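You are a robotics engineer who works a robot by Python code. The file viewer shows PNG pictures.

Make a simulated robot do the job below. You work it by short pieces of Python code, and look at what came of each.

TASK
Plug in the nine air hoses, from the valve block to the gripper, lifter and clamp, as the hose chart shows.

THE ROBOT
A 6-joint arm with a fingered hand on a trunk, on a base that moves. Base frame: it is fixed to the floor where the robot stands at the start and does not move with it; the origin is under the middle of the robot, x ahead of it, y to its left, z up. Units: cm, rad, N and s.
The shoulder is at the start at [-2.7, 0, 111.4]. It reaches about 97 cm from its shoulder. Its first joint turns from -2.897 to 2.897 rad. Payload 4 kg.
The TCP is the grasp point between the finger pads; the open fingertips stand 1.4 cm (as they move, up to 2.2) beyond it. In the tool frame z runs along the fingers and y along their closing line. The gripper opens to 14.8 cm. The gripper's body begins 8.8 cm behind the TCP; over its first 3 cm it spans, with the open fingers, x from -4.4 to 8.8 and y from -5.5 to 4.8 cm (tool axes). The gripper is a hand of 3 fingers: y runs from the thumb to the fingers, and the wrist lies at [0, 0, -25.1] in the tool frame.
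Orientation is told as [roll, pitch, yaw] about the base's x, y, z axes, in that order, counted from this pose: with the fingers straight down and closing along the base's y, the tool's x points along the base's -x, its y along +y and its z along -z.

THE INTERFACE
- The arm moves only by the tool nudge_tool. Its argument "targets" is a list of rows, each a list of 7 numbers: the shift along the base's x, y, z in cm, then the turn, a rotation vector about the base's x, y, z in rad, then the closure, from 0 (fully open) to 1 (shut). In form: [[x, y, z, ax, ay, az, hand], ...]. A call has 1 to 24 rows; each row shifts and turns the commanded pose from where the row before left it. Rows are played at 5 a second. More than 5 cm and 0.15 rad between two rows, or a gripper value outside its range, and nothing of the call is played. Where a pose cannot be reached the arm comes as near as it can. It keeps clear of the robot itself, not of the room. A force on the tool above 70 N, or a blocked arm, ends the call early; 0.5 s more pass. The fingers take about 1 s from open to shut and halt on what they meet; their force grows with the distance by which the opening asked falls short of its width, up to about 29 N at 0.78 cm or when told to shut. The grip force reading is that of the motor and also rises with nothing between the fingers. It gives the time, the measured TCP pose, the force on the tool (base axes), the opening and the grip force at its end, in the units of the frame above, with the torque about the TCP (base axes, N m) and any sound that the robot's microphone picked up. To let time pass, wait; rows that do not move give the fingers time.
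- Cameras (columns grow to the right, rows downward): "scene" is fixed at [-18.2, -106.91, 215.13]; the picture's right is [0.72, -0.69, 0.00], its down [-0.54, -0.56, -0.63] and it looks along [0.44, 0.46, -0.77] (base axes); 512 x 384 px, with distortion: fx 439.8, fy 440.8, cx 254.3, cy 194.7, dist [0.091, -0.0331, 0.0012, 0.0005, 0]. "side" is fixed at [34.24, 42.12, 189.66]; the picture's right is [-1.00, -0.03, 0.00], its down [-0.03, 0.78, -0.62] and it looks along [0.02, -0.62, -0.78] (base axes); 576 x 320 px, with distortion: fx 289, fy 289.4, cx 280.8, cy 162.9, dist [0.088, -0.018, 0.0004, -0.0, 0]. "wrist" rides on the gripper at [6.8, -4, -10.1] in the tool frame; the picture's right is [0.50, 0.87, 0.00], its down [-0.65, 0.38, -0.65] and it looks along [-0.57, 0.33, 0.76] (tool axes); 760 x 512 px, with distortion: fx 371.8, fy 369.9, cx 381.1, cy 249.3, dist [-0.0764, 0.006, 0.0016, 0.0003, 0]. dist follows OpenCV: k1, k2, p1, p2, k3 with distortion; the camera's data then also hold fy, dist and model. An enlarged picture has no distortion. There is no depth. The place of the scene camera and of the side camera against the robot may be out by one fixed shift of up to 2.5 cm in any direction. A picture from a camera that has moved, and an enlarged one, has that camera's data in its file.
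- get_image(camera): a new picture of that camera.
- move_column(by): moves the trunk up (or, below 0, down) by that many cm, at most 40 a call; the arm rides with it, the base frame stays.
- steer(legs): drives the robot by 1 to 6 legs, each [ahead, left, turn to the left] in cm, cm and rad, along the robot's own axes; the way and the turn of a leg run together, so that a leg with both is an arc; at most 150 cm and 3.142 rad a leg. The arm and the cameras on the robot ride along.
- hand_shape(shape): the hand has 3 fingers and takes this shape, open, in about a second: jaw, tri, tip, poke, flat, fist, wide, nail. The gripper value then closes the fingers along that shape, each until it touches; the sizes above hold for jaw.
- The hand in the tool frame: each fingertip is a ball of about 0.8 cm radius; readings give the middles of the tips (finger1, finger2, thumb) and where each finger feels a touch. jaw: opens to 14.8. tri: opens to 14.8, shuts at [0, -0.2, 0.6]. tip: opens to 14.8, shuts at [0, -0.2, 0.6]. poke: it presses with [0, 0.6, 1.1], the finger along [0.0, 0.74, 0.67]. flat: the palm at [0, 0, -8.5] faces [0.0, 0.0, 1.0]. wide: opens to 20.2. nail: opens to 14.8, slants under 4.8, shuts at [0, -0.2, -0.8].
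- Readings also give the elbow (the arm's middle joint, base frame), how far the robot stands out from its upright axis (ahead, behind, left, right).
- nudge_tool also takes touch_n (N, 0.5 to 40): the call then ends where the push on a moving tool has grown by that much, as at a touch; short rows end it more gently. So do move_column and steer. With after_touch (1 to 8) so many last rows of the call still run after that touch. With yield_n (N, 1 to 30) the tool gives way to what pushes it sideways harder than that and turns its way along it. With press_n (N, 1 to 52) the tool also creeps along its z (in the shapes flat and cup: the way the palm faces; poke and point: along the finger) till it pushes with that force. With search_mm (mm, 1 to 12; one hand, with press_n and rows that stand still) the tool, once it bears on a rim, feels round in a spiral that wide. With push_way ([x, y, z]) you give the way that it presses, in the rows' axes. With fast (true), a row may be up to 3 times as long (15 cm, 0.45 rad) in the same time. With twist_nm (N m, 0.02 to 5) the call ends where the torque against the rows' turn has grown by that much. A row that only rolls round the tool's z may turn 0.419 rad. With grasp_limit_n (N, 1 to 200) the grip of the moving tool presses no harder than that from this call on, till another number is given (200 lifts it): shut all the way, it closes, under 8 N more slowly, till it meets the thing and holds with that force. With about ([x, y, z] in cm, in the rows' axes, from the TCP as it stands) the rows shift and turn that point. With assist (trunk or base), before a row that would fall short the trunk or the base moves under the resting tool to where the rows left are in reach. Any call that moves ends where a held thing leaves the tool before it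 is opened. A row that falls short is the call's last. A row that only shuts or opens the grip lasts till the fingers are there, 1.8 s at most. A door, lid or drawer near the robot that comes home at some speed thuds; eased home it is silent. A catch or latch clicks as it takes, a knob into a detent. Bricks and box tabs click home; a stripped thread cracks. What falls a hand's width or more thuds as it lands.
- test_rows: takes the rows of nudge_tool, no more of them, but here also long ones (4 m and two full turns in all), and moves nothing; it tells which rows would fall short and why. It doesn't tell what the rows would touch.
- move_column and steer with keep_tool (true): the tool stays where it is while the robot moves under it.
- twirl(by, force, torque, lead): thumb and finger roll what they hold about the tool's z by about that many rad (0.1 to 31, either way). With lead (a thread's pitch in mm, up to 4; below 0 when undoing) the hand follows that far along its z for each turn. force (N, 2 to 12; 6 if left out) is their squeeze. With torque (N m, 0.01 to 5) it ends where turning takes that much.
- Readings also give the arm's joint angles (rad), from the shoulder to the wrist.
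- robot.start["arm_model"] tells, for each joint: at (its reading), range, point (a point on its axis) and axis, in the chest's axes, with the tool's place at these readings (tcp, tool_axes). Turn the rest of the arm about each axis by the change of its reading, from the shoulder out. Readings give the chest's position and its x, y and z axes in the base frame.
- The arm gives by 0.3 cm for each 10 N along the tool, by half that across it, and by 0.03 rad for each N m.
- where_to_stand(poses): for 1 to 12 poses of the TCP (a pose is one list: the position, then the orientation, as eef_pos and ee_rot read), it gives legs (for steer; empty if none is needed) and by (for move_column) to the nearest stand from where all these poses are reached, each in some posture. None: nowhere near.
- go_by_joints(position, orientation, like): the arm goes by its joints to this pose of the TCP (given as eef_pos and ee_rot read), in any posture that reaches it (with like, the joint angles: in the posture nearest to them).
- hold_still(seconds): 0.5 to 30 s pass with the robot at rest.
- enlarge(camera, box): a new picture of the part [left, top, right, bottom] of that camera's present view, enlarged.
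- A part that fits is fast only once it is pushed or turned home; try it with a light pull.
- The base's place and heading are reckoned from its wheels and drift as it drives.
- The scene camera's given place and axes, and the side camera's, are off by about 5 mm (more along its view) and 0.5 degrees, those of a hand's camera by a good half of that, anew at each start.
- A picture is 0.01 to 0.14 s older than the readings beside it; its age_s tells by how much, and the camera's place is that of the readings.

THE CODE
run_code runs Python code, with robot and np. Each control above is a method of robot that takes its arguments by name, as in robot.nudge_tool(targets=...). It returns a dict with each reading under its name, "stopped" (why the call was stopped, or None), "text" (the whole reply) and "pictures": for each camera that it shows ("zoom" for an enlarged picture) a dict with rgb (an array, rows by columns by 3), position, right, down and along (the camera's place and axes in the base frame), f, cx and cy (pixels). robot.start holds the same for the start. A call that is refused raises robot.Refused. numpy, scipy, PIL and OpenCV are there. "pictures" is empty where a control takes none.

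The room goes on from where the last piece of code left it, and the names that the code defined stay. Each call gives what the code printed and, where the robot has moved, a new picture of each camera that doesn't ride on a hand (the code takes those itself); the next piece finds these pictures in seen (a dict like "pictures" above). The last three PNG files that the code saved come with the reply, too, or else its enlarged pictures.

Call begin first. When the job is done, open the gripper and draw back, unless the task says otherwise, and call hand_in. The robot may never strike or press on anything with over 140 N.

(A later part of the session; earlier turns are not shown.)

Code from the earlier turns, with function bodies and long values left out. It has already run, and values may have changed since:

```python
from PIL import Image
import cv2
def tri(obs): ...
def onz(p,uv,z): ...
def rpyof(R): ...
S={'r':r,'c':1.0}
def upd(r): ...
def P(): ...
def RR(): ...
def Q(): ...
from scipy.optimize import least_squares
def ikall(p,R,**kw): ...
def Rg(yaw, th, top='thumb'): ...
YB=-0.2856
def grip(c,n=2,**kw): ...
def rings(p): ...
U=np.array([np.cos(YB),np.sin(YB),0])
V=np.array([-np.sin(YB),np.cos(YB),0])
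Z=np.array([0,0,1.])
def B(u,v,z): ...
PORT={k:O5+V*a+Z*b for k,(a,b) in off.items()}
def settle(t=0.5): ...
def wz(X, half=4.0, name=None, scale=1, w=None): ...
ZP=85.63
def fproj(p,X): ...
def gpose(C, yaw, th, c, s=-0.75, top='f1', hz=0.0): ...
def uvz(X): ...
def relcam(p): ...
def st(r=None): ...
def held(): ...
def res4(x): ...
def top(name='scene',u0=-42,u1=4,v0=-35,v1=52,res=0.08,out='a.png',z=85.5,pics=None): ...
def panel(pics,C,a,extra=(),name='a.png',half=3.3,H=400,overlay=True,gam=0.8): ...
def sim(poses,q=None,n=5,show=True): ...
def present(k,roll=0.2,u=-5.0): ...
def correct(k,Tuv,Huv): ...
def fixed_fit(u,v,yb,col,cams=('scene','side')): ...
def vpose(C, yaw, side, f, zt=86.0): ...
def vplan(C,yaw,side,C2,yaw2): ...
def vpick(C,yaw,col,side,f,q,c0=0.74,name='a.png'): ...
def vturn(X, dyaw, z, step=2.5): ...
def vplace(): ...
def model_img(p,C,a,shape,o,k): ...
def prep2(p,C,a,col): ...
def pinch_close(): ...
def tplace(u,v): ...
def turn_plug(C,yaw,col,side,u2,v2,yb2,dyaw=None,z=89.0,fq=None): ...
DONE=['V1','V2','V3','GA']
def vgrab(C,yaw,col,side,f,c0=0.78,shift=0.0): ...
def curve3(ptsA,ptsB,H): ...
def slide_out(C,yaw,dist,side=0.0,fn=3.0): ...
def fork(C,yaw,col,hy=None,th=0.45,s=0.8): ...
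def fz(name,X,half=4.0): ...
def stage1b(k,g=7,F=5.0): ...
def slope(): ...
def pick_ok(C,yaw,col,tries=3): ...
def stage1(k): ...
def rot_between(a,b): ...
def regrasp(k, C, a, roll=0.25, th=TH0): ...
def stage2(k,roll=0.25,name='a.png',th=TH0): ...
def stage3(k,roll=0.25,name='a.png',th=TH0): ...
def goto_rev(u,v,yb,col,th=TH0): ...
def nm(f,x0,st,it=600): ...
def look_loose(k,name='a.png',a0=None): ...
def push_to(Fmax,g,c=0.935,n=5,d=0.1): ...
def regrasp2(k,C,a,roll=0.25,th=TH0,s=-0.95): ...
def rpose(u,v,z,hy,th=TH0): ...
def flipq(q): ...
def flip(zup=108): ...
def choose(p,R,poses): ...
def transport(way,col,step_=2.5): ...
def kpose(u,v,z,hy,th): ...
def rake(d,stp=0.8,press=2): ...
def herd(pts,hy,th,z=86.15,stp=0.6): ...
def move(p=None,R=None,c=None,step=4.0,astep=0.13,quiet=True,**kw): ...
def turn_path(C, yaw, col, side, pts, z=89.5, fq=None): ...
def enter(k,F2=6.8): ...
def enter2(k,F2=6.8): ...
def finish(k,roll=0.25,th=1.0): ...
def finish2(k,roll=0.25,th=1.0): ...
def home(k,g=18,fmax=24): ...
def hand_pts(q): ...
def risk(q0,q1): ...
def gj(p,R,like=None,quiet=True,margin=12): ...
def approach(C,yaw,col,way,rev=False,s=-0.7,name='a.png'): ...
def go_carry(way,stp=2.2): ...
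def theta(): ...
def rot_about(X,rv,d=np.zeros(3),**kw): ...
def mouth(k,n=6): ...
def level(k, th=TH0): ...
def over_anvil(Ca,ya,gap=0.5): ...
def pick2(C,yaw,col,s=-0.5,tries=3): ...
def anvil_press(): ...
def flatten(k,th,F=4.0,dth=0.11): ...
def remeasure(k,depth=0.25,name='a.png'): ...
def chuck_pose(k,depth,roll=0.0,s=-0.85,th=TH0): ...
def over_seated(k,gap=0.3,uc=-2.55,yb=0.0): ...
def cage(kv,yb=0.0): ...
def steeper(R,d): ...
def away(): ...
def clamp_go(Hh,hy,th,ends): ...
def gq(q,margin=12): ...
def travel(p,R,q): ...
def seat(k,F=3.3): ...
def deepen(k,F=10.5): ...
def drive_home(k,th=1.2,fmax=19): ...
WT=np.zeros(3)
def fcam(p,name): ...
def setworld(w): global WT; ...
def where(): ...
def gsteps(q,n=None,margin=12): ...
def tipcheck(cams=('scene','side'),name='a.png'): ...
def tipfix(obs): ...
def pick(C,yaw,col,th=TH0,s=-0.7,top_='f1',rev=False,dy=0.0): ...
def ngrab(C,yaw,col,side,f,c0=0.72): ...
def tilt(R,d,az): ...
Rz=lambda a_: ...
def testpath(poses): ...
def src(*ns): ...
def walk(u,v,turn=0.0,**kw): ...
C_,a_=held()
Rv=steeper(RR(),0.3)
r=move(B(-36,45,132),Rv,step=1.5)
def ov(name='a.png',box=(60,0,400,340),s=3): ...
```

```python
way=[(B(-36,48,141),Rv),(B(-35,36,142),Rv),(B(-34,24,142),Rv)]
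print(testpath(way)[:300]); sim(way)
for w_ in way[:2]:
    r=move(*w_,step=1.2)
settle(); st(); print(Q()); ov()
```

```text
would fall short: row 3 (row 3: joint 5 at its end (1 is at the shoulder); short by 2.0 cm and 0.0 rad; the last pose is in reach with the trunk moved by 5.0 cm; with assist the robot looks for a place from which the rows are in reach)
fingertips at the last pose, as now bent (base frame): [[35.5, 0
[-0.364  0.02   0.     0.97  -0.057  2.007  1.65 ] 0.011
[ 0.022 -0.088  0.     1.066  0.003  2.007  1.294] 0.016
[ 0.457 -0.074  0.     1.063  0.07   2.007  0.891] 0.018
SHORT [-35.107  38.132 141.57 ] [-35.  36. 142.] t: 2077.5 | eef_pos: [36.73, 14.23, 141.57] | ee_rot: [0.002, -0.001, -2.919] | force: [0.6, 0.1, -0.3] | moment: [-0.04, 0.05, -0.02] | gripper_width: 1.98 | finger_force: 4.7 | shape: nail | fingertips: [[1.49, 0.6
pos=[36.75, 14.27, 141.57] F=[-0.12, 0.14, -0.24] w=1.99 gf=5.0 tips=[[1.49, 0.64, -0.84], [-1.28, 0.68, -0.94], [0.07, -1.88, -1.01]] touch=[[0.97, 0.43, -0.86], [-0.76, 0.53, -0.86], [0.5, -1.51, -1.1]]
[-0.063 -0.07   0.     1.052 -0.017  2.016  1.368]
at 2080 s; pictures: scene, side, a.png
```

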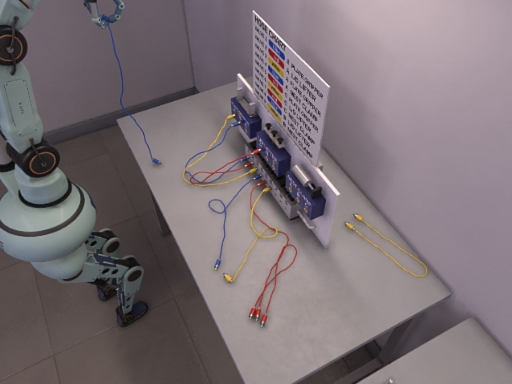

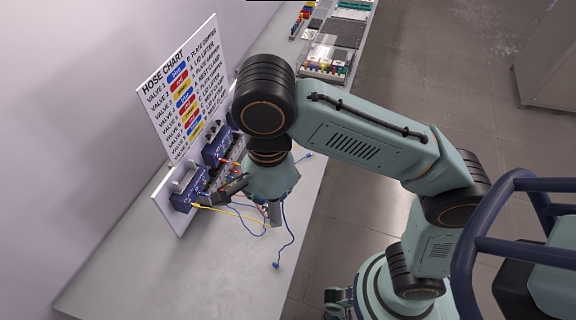

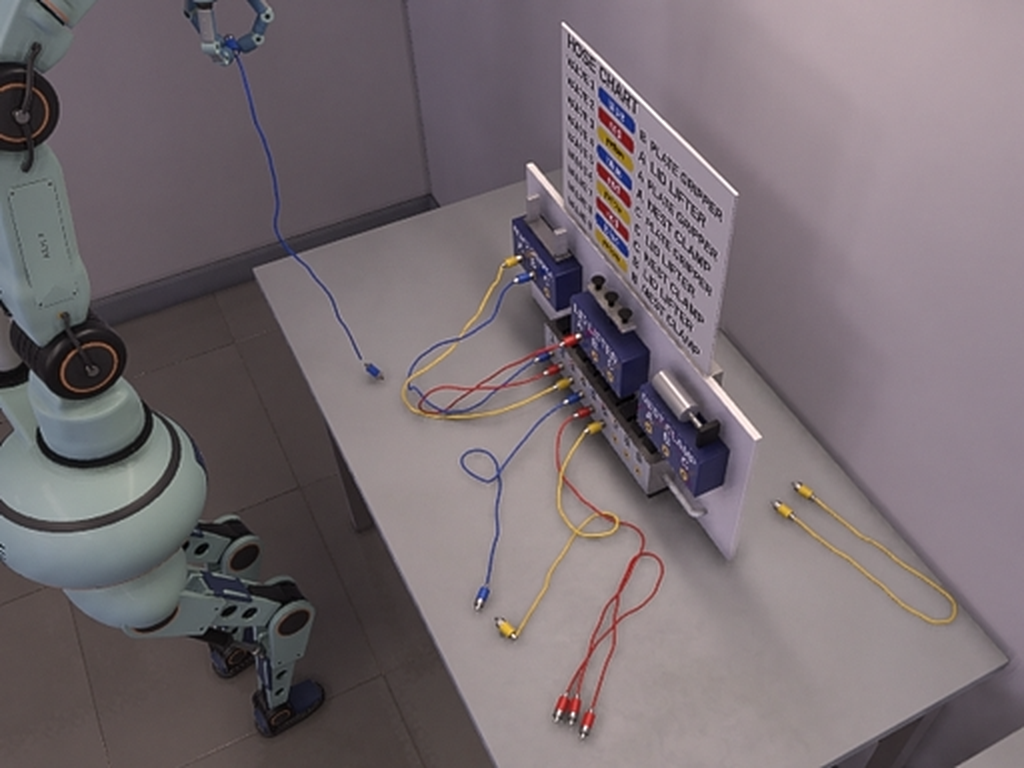

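```python
way=[(B(-34,30,136),Rz(-0.2)@Rv),(B(-34,12,135),Rz(-0.8)@Rv),(B(-34,-8,133),Rz(-1.6)@Rv)]
print(testpath(way)[:300]); sim(way)
for w_ in way:
    r=move(*w_,step=1.2)
    if r['stopped'] or r['gripper_width']<1.2: break
settle(); st(); print(Q()); ov()
```

```text
every row is in reach
fingertips at the last pose, as now bent (base frame): [[24.1, -31.8, 134.0], [23.6, -29.0, 134.0], [26.3, -29.8, 134.1]]
[ 0.236 -0.155  0.     1.334  0.035  1.823  1.289] 0.000
[ 0.801 -0.044  0.     1.275  0.106  1.809  1.343] 0.000
[1.166 0.349 0.    0.851 0.139 1.882 1.794] 0.000
pos=[24.43, -30.09, 133.07] F=[0.29, -0.23, 0.01] w=2.02 gf=4.8 tips=[[1.58, 0.72, -0.91], [-1.34, 0.7, -0.9], [0.01, -1.66, -0.98]] touch=[[1.09, 0.3, -0.81], [-0.74, 0.49, -0.85], [0.52, -1.41, -1.0]]
[1.168 0.34  0.    0.866 0.141 1.878 1.784]
at 2092 s; pictures: scene, side, a.png
```

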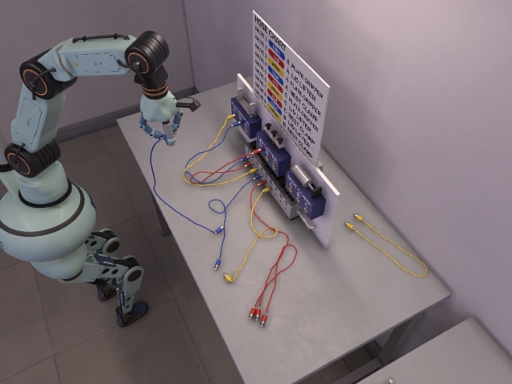

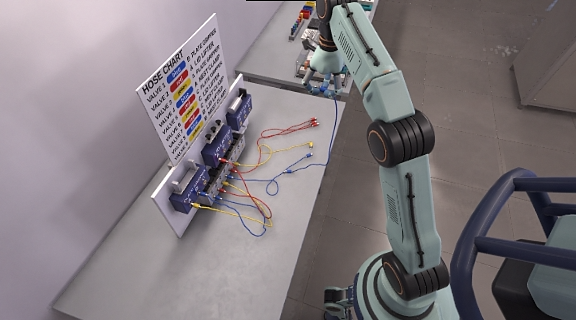

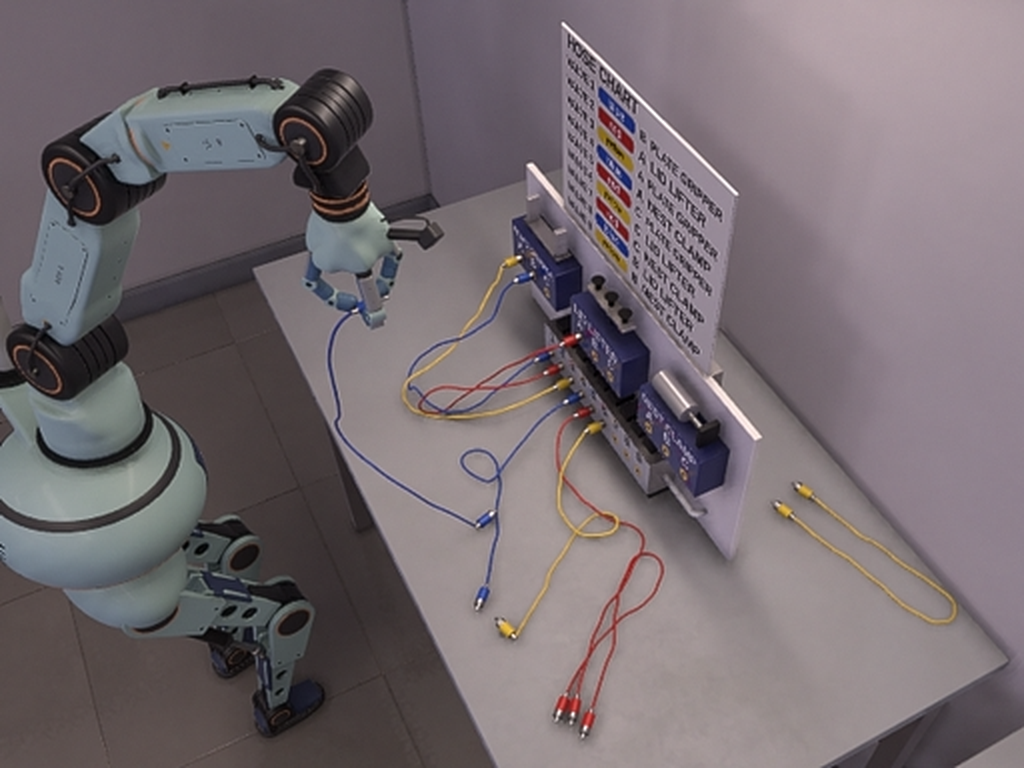

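```python
way=[(B(-33,14,127),Rz(-0.9)@Rv),(B(-32,30,113),Rz(-0.3)@Rv)]
print(testpath(way)[:300]); sim(way)
for w_ in way:
    r=move(*w_,step=1.2)
    if r['stopped'] or r['gripper_width']<1.2: break
settle(); st(); print(Q()); ov()
```

```text
every row is in reach
fingertips at the last pose, as now bent (base frame): [[38.9, 4.7, 114.0], [36.0, 4.9, 113.9], [37.5, 7.3, 114.0]]
[ 0.717 -0.096  0.     1.568  0.094  1.561  1.501] 0.000
[ 0.218 -0.12   0.     1.972  0.034  1.15   1.384] 0.000
pos=[37.21, 5.52, 112.94] F=[-0.18, -0.27, 0.18] w=2.03 gf=5.2 tips=[[1.52, 0.73, -0.88], [-1.32, 0.7, -1.02], [-0.04, -1.65, -1.05]] touch=[[1.01, 0.37, -0.98], [-0.74, 0.45, -0.94], [0.49, -1.45, -1.01]]
[ 0.216 -0.124  0.     1.976  0.031  1.148  1.388]
at 2102 s; pictures: scene, side, a.png
```

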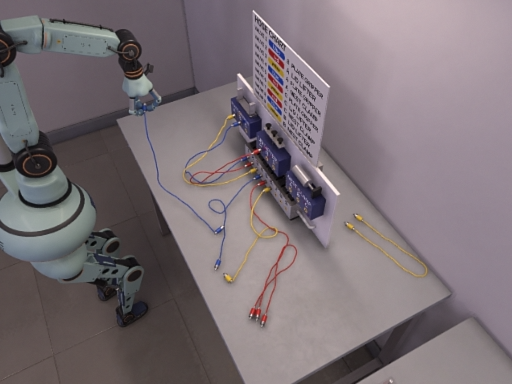

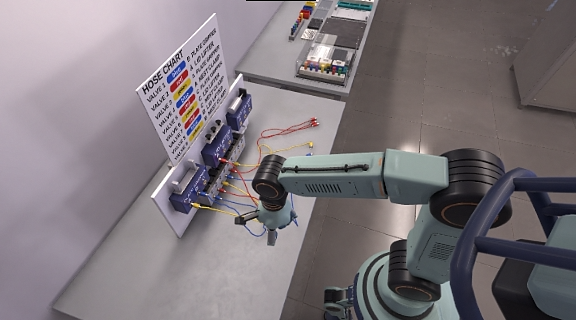

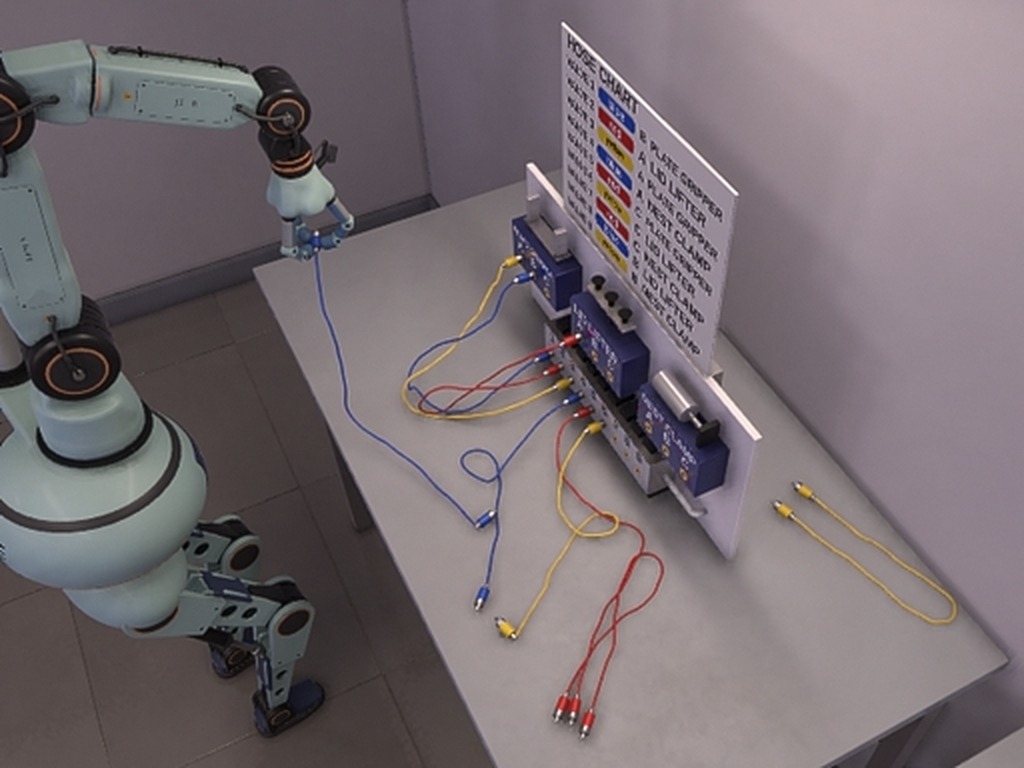

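```python
way=[(B(-31,42,100),Rv),(B(-30,47,90),Rv)]
print(testpath(way)[:300]); sim(way)
for w_ in way:
    r=move(*w_,step=1.2)
    if r['stopped'] or r['gripper_width']<1.2: break
settle(); st(); print(Q()); ov('b.png')
C_,a_=held(); panel([fz('scene',C_,5),fz('side',C_,5),relcam(wz(C_,4))],C_,a_,name='a.png',half=4)
```

```text
every row is in reach
fingertips at the last pose, as now bent (base frame): [[46.0, 20.9, 91.0], [43.3, 20.3, 91.1], [44.0, 22.9, 91.1]]
[-0.106  0.129  0.     2.07  -0.021  0.8    1.433] 0.000
[-0.203  0.382  0.     2.041 -0.053  0.579  1.558] 0.000
pos=[44.17, 21.48, 90.37] F=[-0.02, -0.03, 0.01] w=1.99 gf=4.7 tips=[[1.52, 0.73, -0.88], [-1.36, 0.66, -0.89], [0.0, -1.78, -0.96]] touch=[[1.12, 0.45, -0.87], [-0.71, 0.5, -0.94], [0.45, -1.45, -0.99]]
[-0.208  0.38   0.     2.032 -0.052  0.59   1.559]
at 2108 s; pictures: scene, side, b.png, a.png
```

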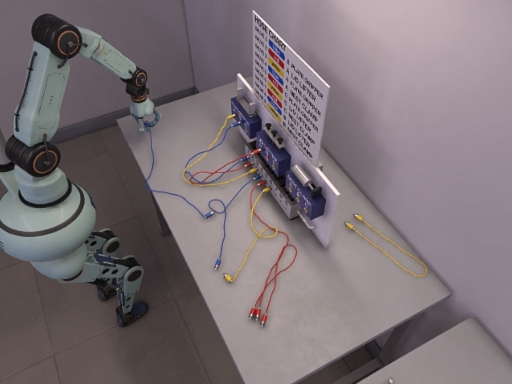

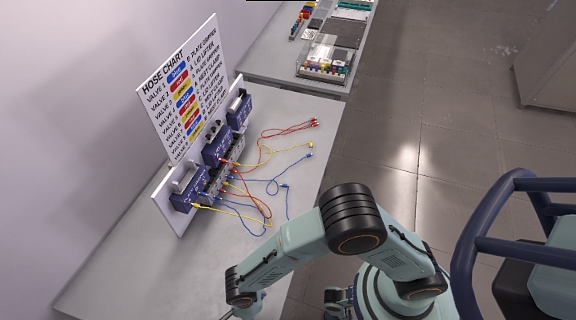

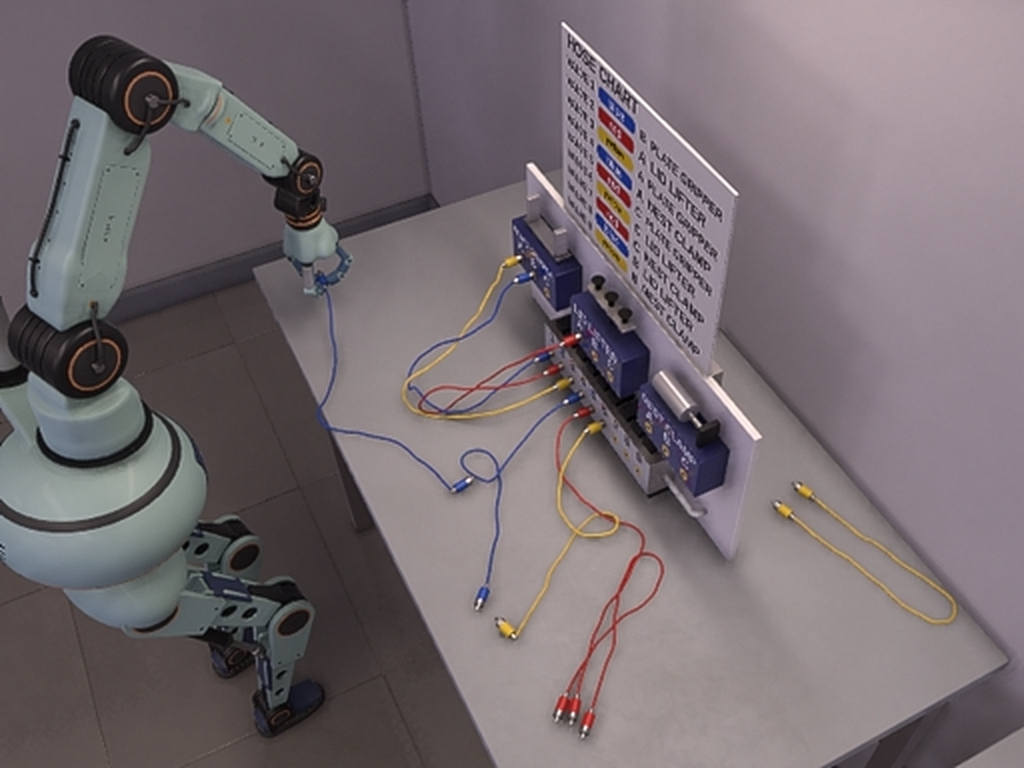

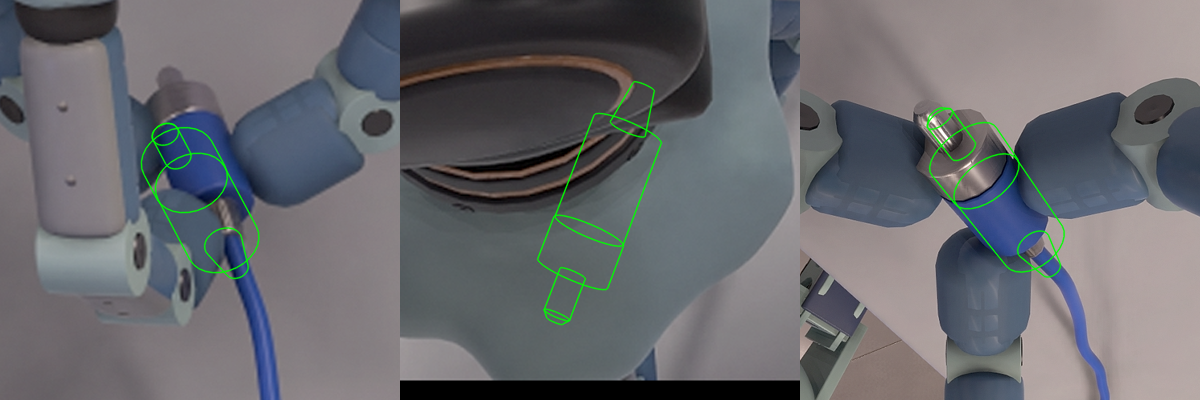

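```python
r=move(B(-26,52,89),Rv,step=1.0); settle(); st()
Cb,yb_=vplace(); print(uvz(Cb),yb_-YB); st()
move(P()+Z*8,step=2.5); r=upd(robot.hand_shape(shape='tip')); S['c']=0.0
move(B(-30,45,112),step=3); settle()
top('scene',-42,4,-55,62,0.1,'a.png')
```

```text
pos=[49.47, 24.97, 88.94] F=[0.18, 0.1, -0.14] w=1.98 gf=5.3 tips=[[1.52, 0.73, -0.88], [-1.36, 0.66, -0.89], [0.0, -1.78, -0.96]] touch=[[1.11, 0.39, -0.84], [-0.74, 0.52, -0.93], [0.43, -1.4, -1.0]]
down 0.10000000000000853
[-25.444  52.053  85.63 ] 1.5516667787704859
pos=[49.64, 25.03, 89.14] F=[0.0, 0.3, -0.6] w=4.02 gf=0.2 tips=[[2.48, 1.4, -0.84], [-2.46, 1.42, -0.78], [0.01, -2.8, -0.81]] touch=None
at 2120 s; pictures: scene, side, a.png
```

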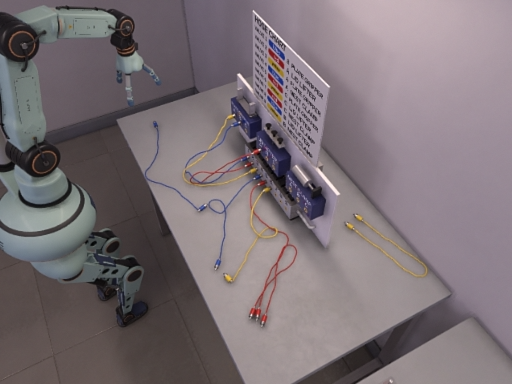

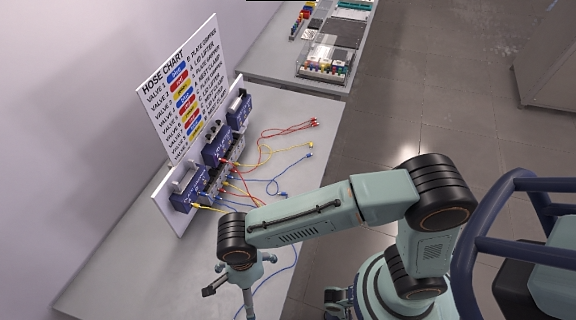

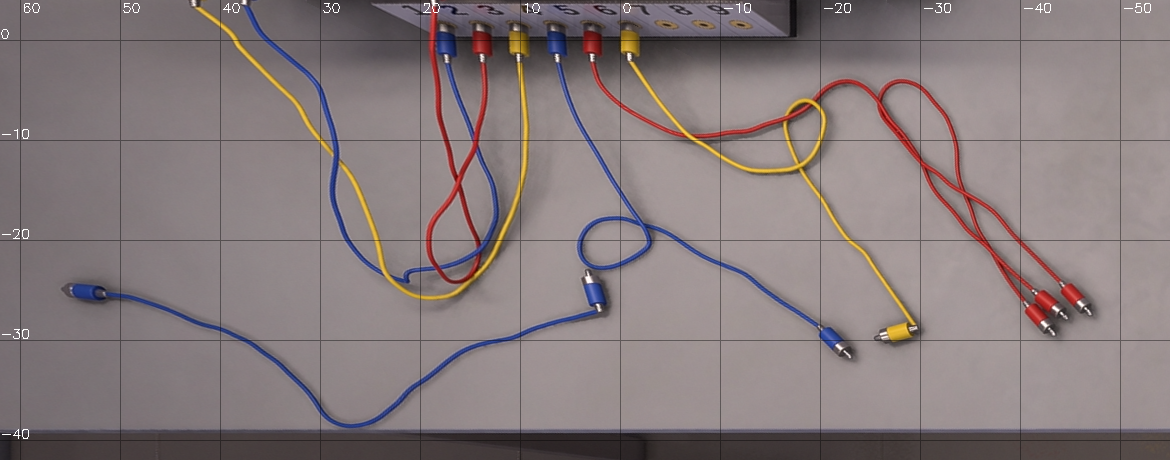

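```python
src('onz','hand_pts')
ps=fcam(robot.get_image(camera='scene')['pictures']['scene'],'scene')
im=Image.fromarray(np.asarray(ps['rgb']).astype(np.uint8)); im.resize((1536,1152),Image.LANCZOS).point(lambda v_:255*(v_/255)**0.6).save('a.png')
p2=robot.get_image(camera='side')['pictures']['side']; Image.fromarray(np.asarray(p2['rgb']).astype(np.uint8)).resize((1440,800),Image.LANCZOS).point(lambda v_:255*(v_/255)**0.6).save('b.png')
print(S['r']['text'])
```

```text
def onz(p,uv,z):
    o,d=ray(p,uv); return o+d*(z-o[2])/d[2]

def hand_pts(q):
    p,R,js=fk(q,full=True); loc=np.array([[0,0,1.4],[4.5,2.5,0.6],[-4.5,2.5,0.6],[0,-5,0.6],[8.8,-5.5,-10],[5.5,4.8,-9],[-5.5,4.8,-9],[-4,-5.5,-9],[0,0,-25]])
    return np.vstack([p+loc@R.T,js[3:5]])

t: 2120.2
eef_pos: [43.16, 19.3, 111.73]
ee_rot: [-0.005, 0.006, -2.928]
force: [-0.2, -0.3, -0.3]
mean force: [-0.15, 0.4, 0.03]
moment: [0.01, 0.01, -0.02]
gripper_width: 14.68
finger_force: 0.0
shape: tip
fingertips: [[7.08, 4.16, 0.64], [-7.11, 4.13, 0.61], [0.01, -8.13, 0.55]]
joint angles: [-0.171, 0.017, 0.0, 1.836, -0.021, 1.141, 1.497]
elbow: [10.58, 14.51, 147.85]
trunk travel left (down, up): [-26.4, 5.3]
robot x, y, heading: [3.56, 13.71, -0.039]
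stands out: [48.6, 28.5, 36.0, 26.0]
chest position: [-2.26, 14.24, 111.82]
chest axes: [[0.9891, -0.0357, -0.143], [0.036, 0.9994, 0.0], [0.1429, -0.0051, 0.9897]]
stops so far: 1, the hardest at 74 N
at 2120 s; pictures: a.png, b.png
```

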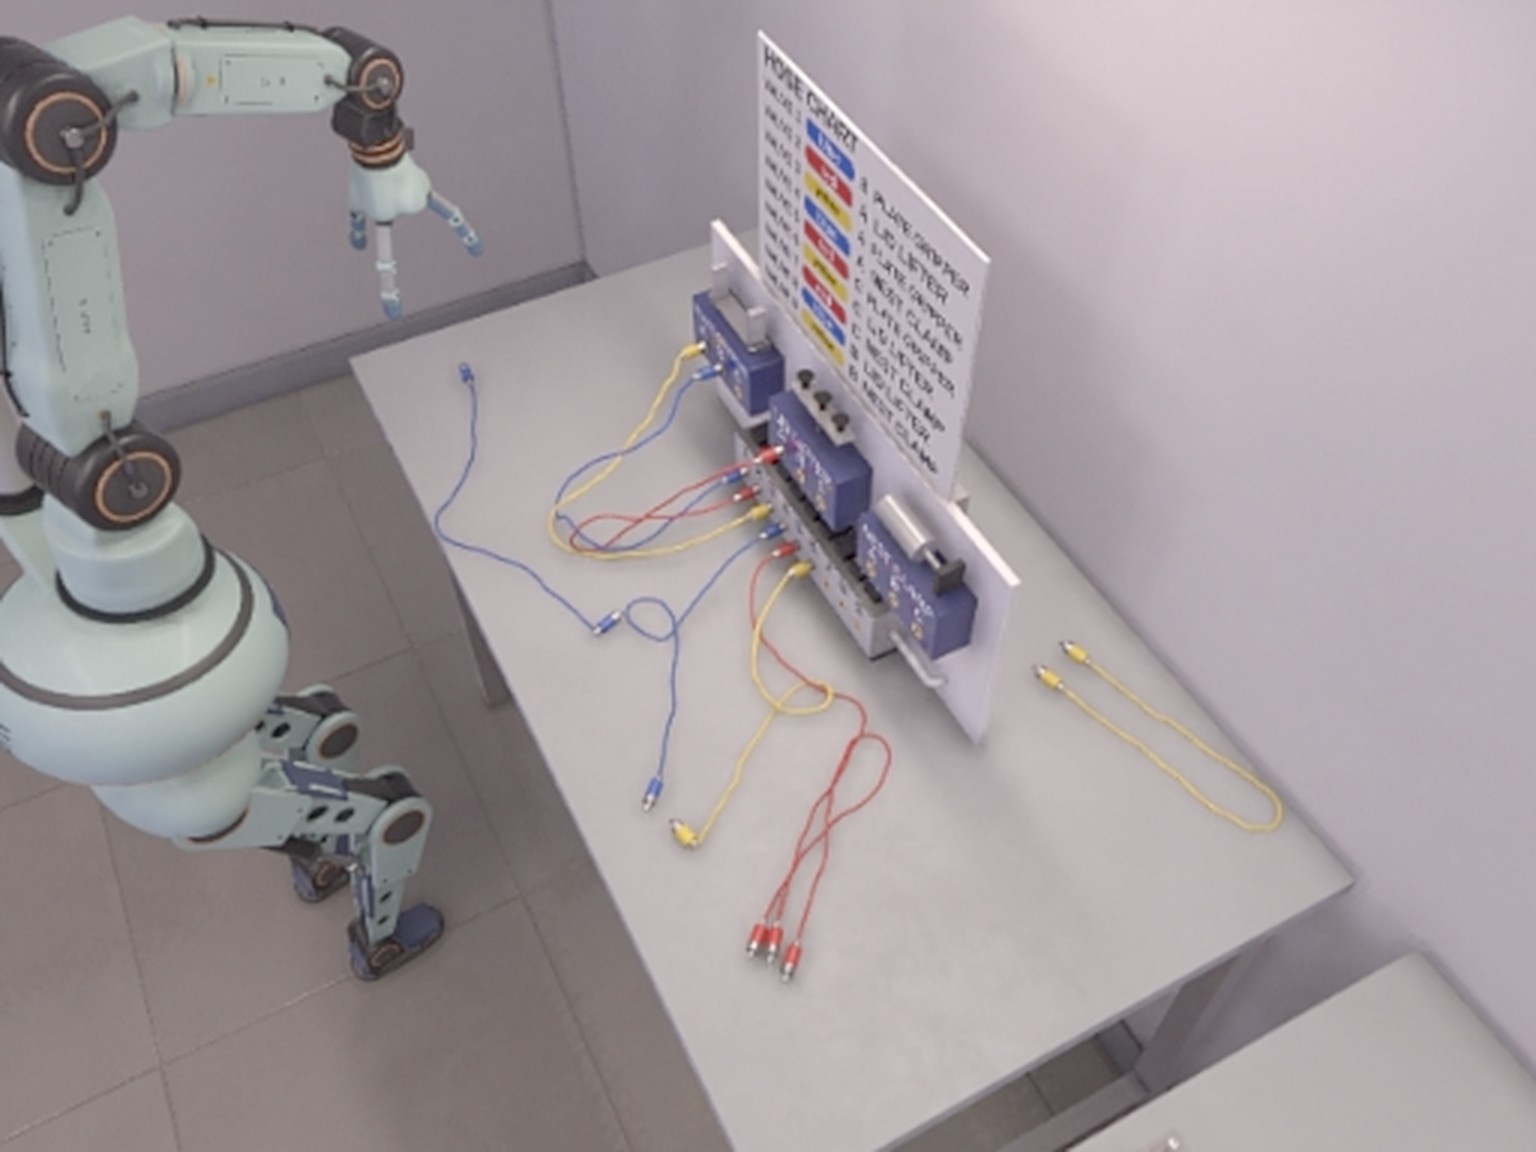

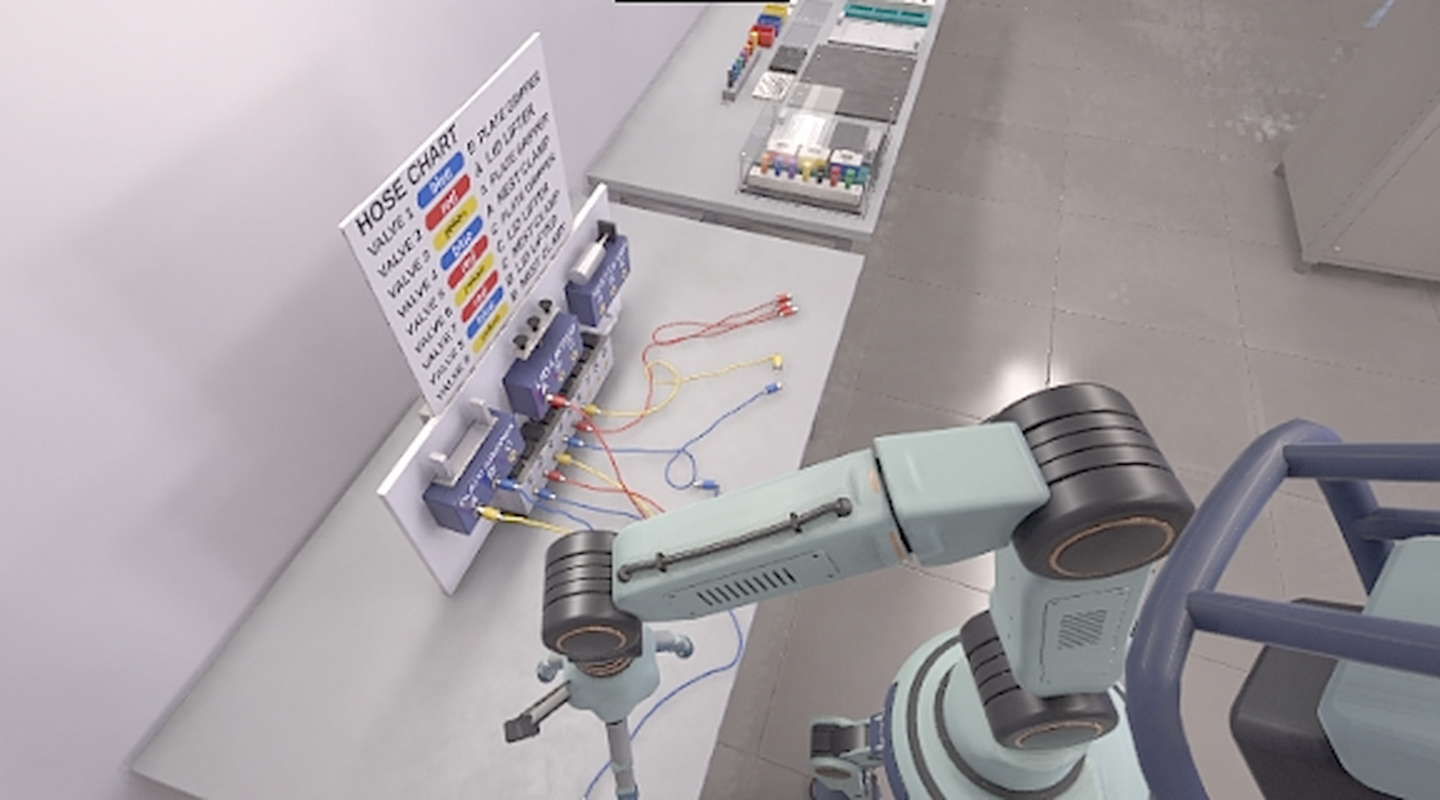

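```python
o=np.array(where()); 
def rel(X):
    x_,y_,h_=S['r']['robot x, y, heading']; d=np.array(X[:2])-[x_,y_]; return np.round([d[0]*np.cos(h_)+d[1]*np.sin(h_),-d[0]*np.sin(h_)+d[1]*np.cos(h_)],1)
for nme,uv,z_ in [('leg',(490,706),0),('leg2',(508,697),0),('toe',(444,925),1),('heel',(357,975),1),('knee40',(432,812),40),('knee45',(432,812),45),('knee35',(432,812),35),('barrel85',(289,650),85),('barrel90',(289,650),90)]:
    X_=onz(ps,np.array(uv)/3,z_); print(nme,uvz(X_),rel(X_))
ps2=fcam(p2,'side')
X_,e=tri([(ps,(425/3,800/3)),(ps2,(812/2.5,735/2.5))]); print(X_,e)
X_,e=tri([(ps,(350/3,710/3)),(ps2,(812/2.5,735/2.5))]); print(X_,rel(X_),e)
for th_,hy_ in [(0.96,1.45),(0.96,1.8),(0.0,0)]:
    p_,R_=gpose(B(18,-29,ZP),YB+hy_,th_,0.84)
    print(th_,hy_,robot.where_to_stand(poses=[list(map(float,p_))+list(map(float,rpyof(R_)))])['text'][:300])
```

```text
robot u -66.7 v 28.1 heading_b 0.253 [48.6, 28.5, 36.0, 26.0]
leg [-34.558  58.599   0.   ] [38.8 21.5]
leg2 [-30.754  58.938  -0.   ] [42.5 20.9]
toe [-56.881  19.312   1.   ] [  7.3 -11. ]
heel [-72.293  17.772   1.   ] [-8.  -8.6]
knee40 [-52.071  16.407  40.   ] [ 11.3 -15. ]
knee45 [-52.106  13.245  45.   ] [ 10.4 -18. ]
knee35 [-52.036  19.57   35.   ] [ 12.1 -11.9]
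barrel85 [-60.325  17.048  85.   ] [  3.4 -12.3]
barrel90 [-60.053  12.756  90.   ] [  2.6 -16.5]
[14.8    2.426 37.44 ] [0.39, 0.39]
[14.659  8.548 57.268] [11.3 -4.7] [2.49, 2.49]
0.96 1.45 legs: [[22.5, -60.0, 0.0]]
by: -20.0
0.96 1.8 legs: [[30.0, -60.0, 0.0], [0.0, 0.0, 0.524]]
by: -20.0
0.0 0 legs: [[22.5, -52.5, 0.0]]
by: -20.0
at 2120 s; pictures: scene, side
```

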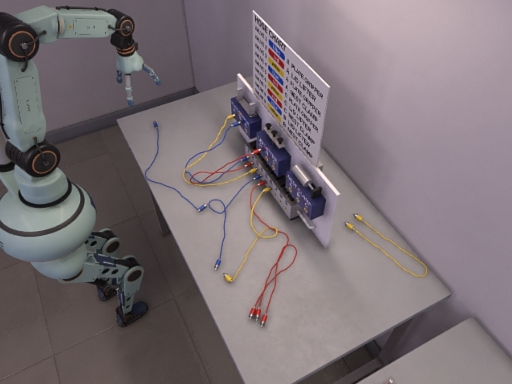

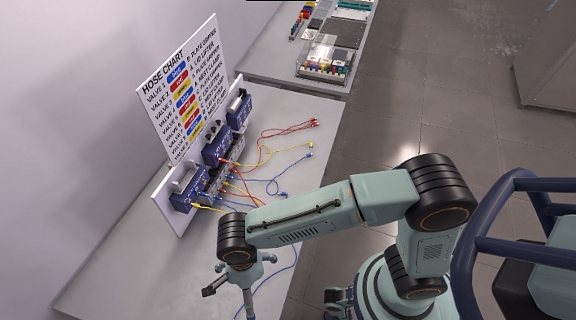

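```python
grip(0.7,1)
r=move(B(-34,14,118),Rz(-0.6)@RR(),step=4); print(Q())
r=walk(-66,-5); r=walk(-63,-37); print(uvz(P())); settle(); tipcheck()
```

```text
[ 0.7   -0.101  0.     1.822  0.105  1.316  1.203]
None None
robot u -66.4 v -4.5 heading_b 0.258 [39.4, 28.5, 36.0, 28.1]
None None
robot u -62.9 v -37.0 heading_b 0.253 [39.4, 28.5, 35.9, 28.1]
[-29.467 -51.485 118.28 ]
at 2132 s; pictures: scene, side, a.png
```

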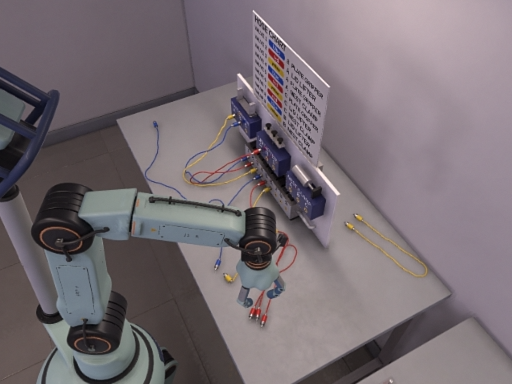

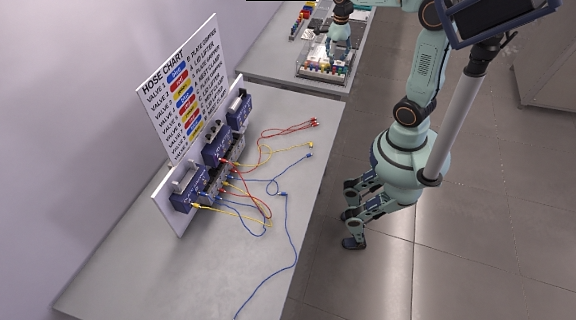

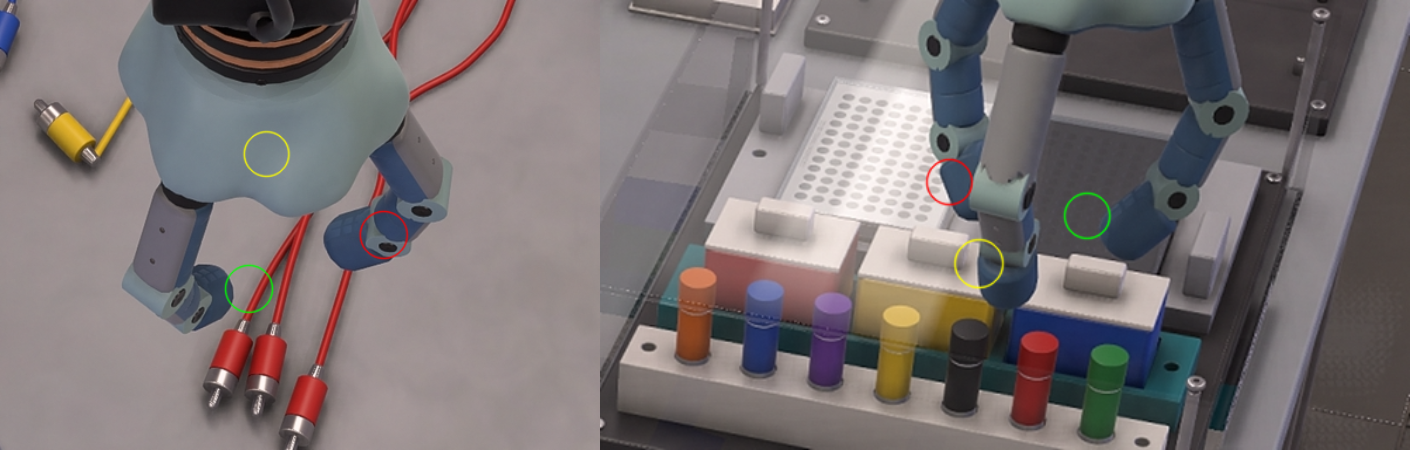

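```python
d=tipfix({0:[(350,242),(966,196)],1:[(208,295),(1128,233)]}); print(d)
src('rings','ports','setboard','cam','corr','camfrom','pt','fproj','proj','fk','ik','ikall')
p2=fcam(robot.enlarge(camera='side',box=[300,90,480,260])['pictures']['zoom'],'side'); Image.fromarray(np.asarray(p2['rgb']).astype(np.uint8)).resize((p2['rgb'].shape[1]*3,p2['rgb'].shape[0]*3),Image.LANCZOS).save('a.png'); print(p2['rgb'].shape)
```

```text
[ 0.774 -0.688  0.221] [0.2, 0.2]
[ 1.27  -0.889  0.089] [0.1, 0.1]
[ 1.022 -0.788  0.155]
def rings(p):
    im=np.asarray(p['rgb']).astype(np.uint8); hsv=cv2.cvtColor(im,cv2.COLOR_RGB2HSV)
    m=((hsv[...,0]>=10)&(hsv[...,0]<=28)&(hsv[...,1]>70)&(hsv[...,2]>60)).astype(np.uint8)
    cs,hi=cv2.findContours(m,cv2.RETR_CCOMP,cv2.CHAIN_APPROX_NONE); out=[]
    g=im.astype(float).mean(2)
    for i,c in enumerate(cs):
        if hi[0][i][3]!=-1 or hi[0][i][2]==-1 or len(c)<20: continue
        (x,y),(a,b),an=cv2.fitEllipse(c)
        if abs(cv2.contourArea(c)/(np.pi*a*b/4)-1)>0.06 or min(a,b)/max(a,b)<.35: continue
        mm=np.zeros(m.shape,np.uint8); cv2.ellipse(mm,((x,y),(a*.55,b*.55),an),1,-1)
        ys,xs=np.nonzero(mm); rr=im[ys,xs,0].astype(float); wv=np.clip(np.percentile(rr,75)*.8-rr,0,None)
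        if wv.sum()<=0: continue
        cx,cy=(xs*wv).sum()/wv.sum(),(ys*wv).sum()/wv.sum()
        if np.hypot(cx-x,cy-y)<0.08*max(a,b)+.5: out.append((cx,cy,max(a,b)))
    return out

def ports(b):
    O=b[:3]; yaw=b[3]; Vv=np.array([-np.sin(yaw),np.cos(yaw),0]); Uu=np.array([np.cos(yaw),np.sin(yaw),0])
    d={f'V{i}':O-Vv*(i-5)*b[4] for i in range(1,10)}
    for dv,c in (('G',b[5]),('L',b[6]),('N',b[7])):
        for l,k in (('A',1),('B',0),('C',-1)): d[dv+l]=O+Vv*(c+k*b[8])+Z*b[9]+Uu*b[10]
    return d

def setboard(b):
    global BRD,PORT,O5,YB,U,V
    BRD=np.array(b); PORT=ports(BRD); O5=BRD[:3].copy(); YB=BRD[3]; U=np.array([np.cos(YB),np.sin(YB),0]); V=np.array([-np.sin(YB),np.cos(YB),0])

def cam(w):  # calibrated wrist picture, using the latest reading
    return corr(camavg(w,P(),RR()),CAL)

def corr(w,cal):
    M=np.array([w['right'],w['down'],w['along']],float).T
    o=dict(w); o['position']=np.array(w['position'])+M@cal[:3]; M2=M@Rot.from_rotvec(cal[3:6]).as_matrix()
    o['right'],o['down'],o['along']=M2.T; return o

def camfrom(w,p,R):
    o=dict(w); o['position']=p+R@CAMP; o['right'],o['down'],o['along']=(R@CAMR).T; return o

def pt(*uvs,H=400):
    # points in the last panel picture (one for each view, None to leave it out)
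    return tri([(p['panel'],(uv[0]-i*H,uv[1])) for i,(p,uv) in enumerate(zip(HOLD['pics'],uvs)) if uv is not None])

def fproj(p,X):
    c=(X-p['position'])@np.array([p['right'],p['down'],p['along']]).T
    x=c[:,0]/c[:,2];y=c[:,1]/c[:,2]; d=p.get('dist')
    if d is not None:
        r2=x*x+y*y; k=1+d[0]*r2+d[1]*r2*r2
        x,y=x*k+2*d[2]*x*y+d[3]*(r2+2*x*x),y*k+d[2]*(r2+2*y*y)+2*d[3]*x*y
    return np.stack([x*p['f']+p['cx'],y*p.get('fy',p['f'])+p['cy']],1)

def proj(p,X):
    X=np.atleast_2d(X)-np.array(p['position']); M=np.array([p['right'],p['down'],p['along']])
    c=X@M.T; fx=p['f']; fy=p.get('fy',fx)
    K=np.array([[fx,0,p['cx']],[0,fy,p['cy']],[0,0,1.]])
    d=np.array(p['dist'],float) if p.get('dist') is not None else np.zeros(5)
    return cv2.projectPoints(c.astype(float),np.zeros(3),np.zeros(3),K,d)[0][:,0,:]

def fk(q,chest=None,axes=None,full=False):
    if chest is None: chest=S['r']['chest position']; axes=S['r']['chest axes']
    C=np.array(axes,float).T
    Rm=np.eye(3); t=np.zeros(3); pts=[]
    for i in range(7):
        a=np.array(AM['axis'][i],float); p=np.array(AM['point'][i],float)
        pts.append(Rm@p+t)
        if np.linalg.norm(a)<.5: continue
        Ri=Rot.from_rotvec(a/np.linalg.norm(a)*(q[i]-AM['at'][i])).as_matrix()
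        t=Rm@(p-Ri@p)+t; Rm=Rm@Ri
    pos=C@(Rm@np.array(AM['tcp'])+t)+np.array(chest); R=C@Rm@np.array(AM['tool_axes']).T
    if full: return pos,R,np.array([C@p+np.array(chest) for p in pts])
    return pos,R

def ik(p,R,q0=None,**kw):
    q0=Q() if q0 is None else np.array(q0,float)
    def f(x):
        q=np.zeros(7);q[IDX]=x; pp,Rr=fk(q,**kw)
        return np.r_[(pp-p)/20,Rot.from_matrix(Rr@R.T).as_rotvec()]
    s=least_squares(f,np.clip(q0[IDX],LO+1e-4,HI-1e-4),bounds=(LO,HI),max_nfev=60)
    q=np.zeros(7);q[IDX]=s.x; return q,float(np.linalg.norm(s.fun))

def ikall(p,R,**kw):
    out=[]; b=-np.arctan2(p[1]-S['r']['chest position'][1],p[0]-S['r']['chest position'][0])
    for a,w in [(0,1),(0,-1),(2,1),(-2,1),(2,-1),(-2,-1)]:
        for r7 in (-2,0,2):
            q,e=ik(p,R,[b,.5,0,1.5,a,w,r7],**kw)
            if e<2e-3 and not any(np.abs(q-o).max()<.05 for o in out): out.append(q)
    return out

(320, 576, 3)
at 2132 s; pictures: a.png
```

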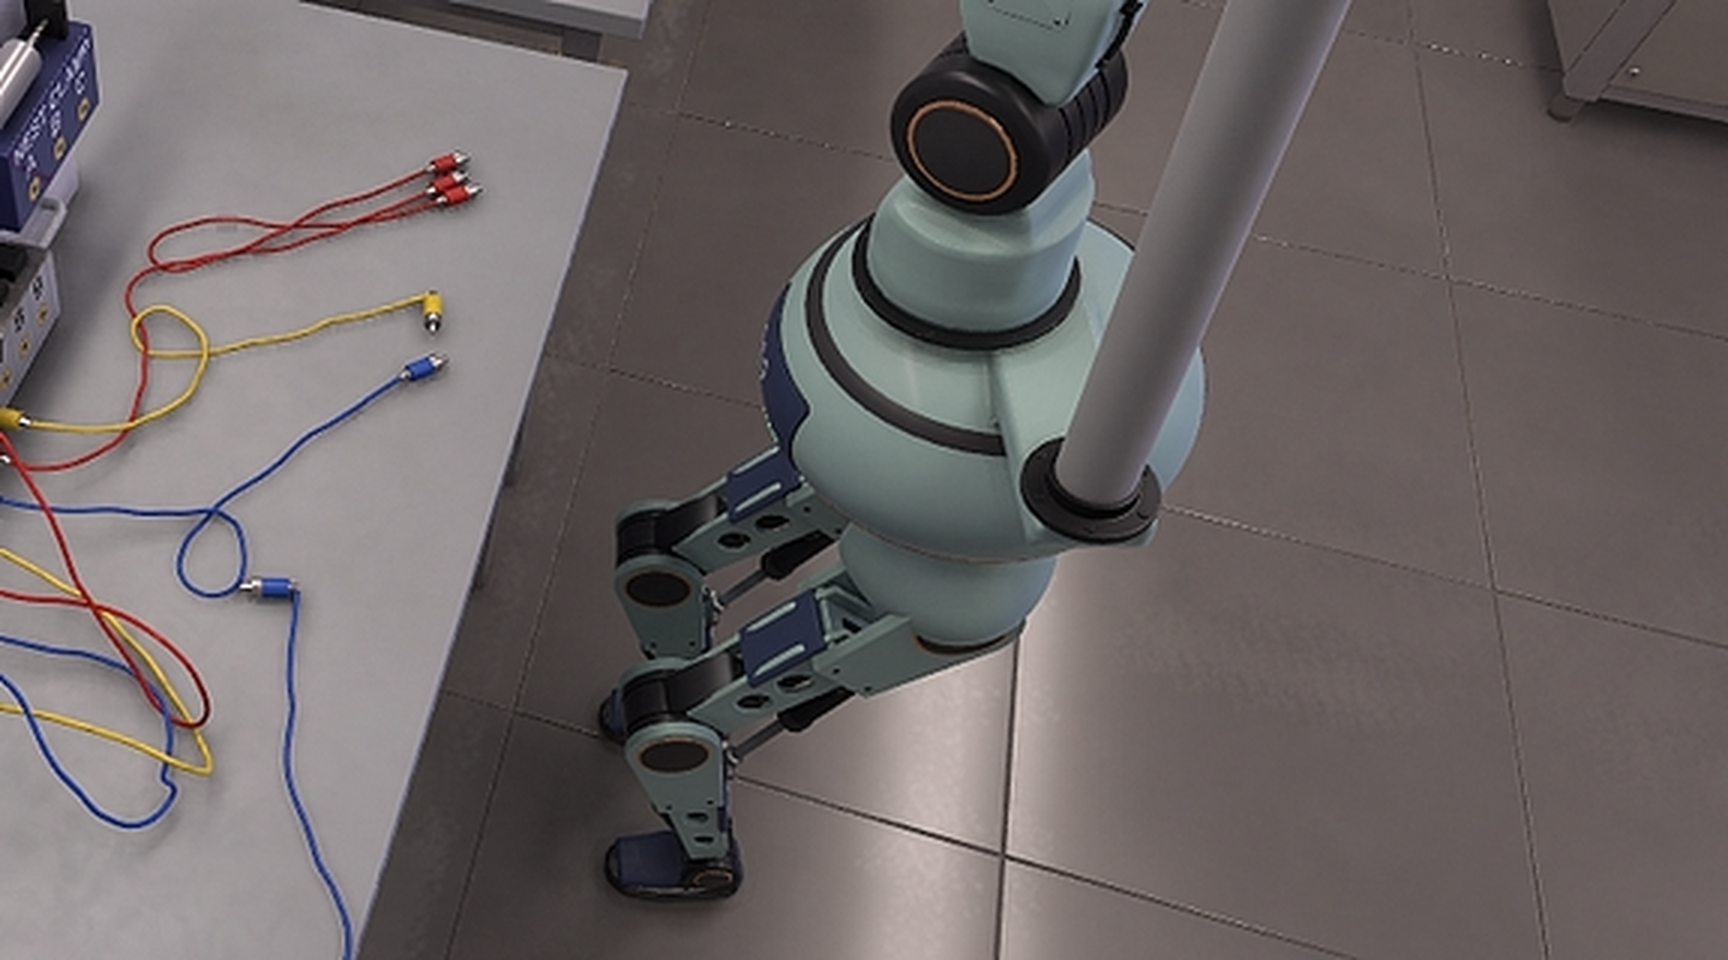

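```python
setworld(WT+[d[0],d[1],0]); where()
for z_ in (84,88,92): print(z_,uvz(onz(p2,np.array([762,380])/3,z_))-[d[:2]@U[:2],d[:2]@V[:2],0]*np.array(-1))
move(B(-36,-52,118),step=3)
r=walk(-55,-39,touch_n=5); print(r['text'][:200])
def localize(apply=True,name='a.png',keys=None,tol=2.2):
    keys=[k_ for k_ in PORT if k_ not in DONE] if keys is None else keys
    settle(); Xs=np.array([PORT[k_] for k_ in keys]); Xm=Xs.mean(0); hf=max(6,np.linalg.norm(Xs-Xm,axis=1).max()*0.9)
    p=wz(Xm,hf); rg=rings(p); im=np.asarray(p['rgb']).astype(np.uint8).copy(); obs=[]
    if rg:
        Rr=np.array(rg)[:,:2]; pr=fproj(p,Xs); sc=p['f']/((Xm-p['position'])@p['along']); best=None
        for i in range(len(Rr)):
            for j in range(len(pr)):
                s_=Rr[i]-pr[j]
                if np.linalg.norm(s_)>tol*sc: continue
                D=np.linalg.norm(Rr[:,None]-pr[None]-s_,axis=2); m=[(a_,int(D[a_].argmin())) for a_ in range(len(Rr)) if D[a_].min()<0.8*sc]
                if best is None or len(m)>len(best): best=m
        obs=[(Rr[a_],keys[b_]) for a_,b_ in (best or [])]
    if len(obs)<1: print('no rings',len(rg)); Image.fromarray(im).save(name); return
    Xo=np.array([PORT[k_] for _,k_ in obs]); uvo=np.array([u_ for u_,_ in obs]); c0=Xo.mean(0)
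    def fres(w): return np.r_[(fproj(p,(Xo-c0)@Rz(w[2]).T+c0+[w[0],w[1],w[3]])-uvo).ravel()/sc/0.03,w[2]/0.02,w[3]/0.08]
    s_=least_squares(fres,np.zeros(4)); w=s_.x; print([k_ for _,k_ in obs],'shift uv',np.round([w[:2]@U[:2],w[:2]@V[:2]],2),'turn %.4f dz %.2f rms %.3f cm'%(w[2],w[3],np.sqrt(np.mean(s_.fun[:-2]**2))*0.03))
    if apply:
        t=Rz(w[2])@(np.array([WT[0],WT[1],0])-c0)+c0+[w[0],w[1],0]; setworld([t[0],t[1],WT[2]+w[2]]); where()
    for k_ in keys:
        uv=fproj(p,PORT[k_][None])[0]; cv2.circle(im,(int(uv[0]),int(uv[1])),3,(0,255,0),1)
    Image.fromarray(im).save(name)
Rl=Rg(YB+0.75,0.95,'f1'); pl=B(-17,-20,112); print(ikall(pl,Rl),Q()); sim([(pl,Rl)],n=12)
```

```text
robot u -64.1 v -36.6 heading_b 0.253 [39.4, 28.5, 36.0, 28.1]
84 [-56.82  -30.768  84.   ]
88 [-56.39  -27.121  88.   ]
92 [-55.96  -23.474  92.   ]
None None
robot u -55.3 v -39.2 heading_b 0.251 [34.1, 28.5, 36.0, 27.6]
t: 2135.8
eef_pos: [19.03, -77.28, 118.14]
ee_rot: [-0.008, -0.001, 2.75]
force: [-0.7, 0.2, 0.3]
moment: [0.01, 0.0, -0.01]
gripper_width: 4.55
finger_force: 0.0
shape: tip
fingertips: [[2.64, 1.48, 
[array([ 0.033, -0.25 ,  0.   ,  2.484,  1.819,  0.443, -1.123]), array([ 0.032, -0.25 ,  0.   ,  2.484, -1.323, -0.442,  2.019])] [ 0.796 -0.209  0.     1.951  0.112  1.304  1.101]
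[ 0.033 -0.25   0.     2.484  1.819  0.443 -1.123] 0.000
at 2136 s; pictures: scene, side
```

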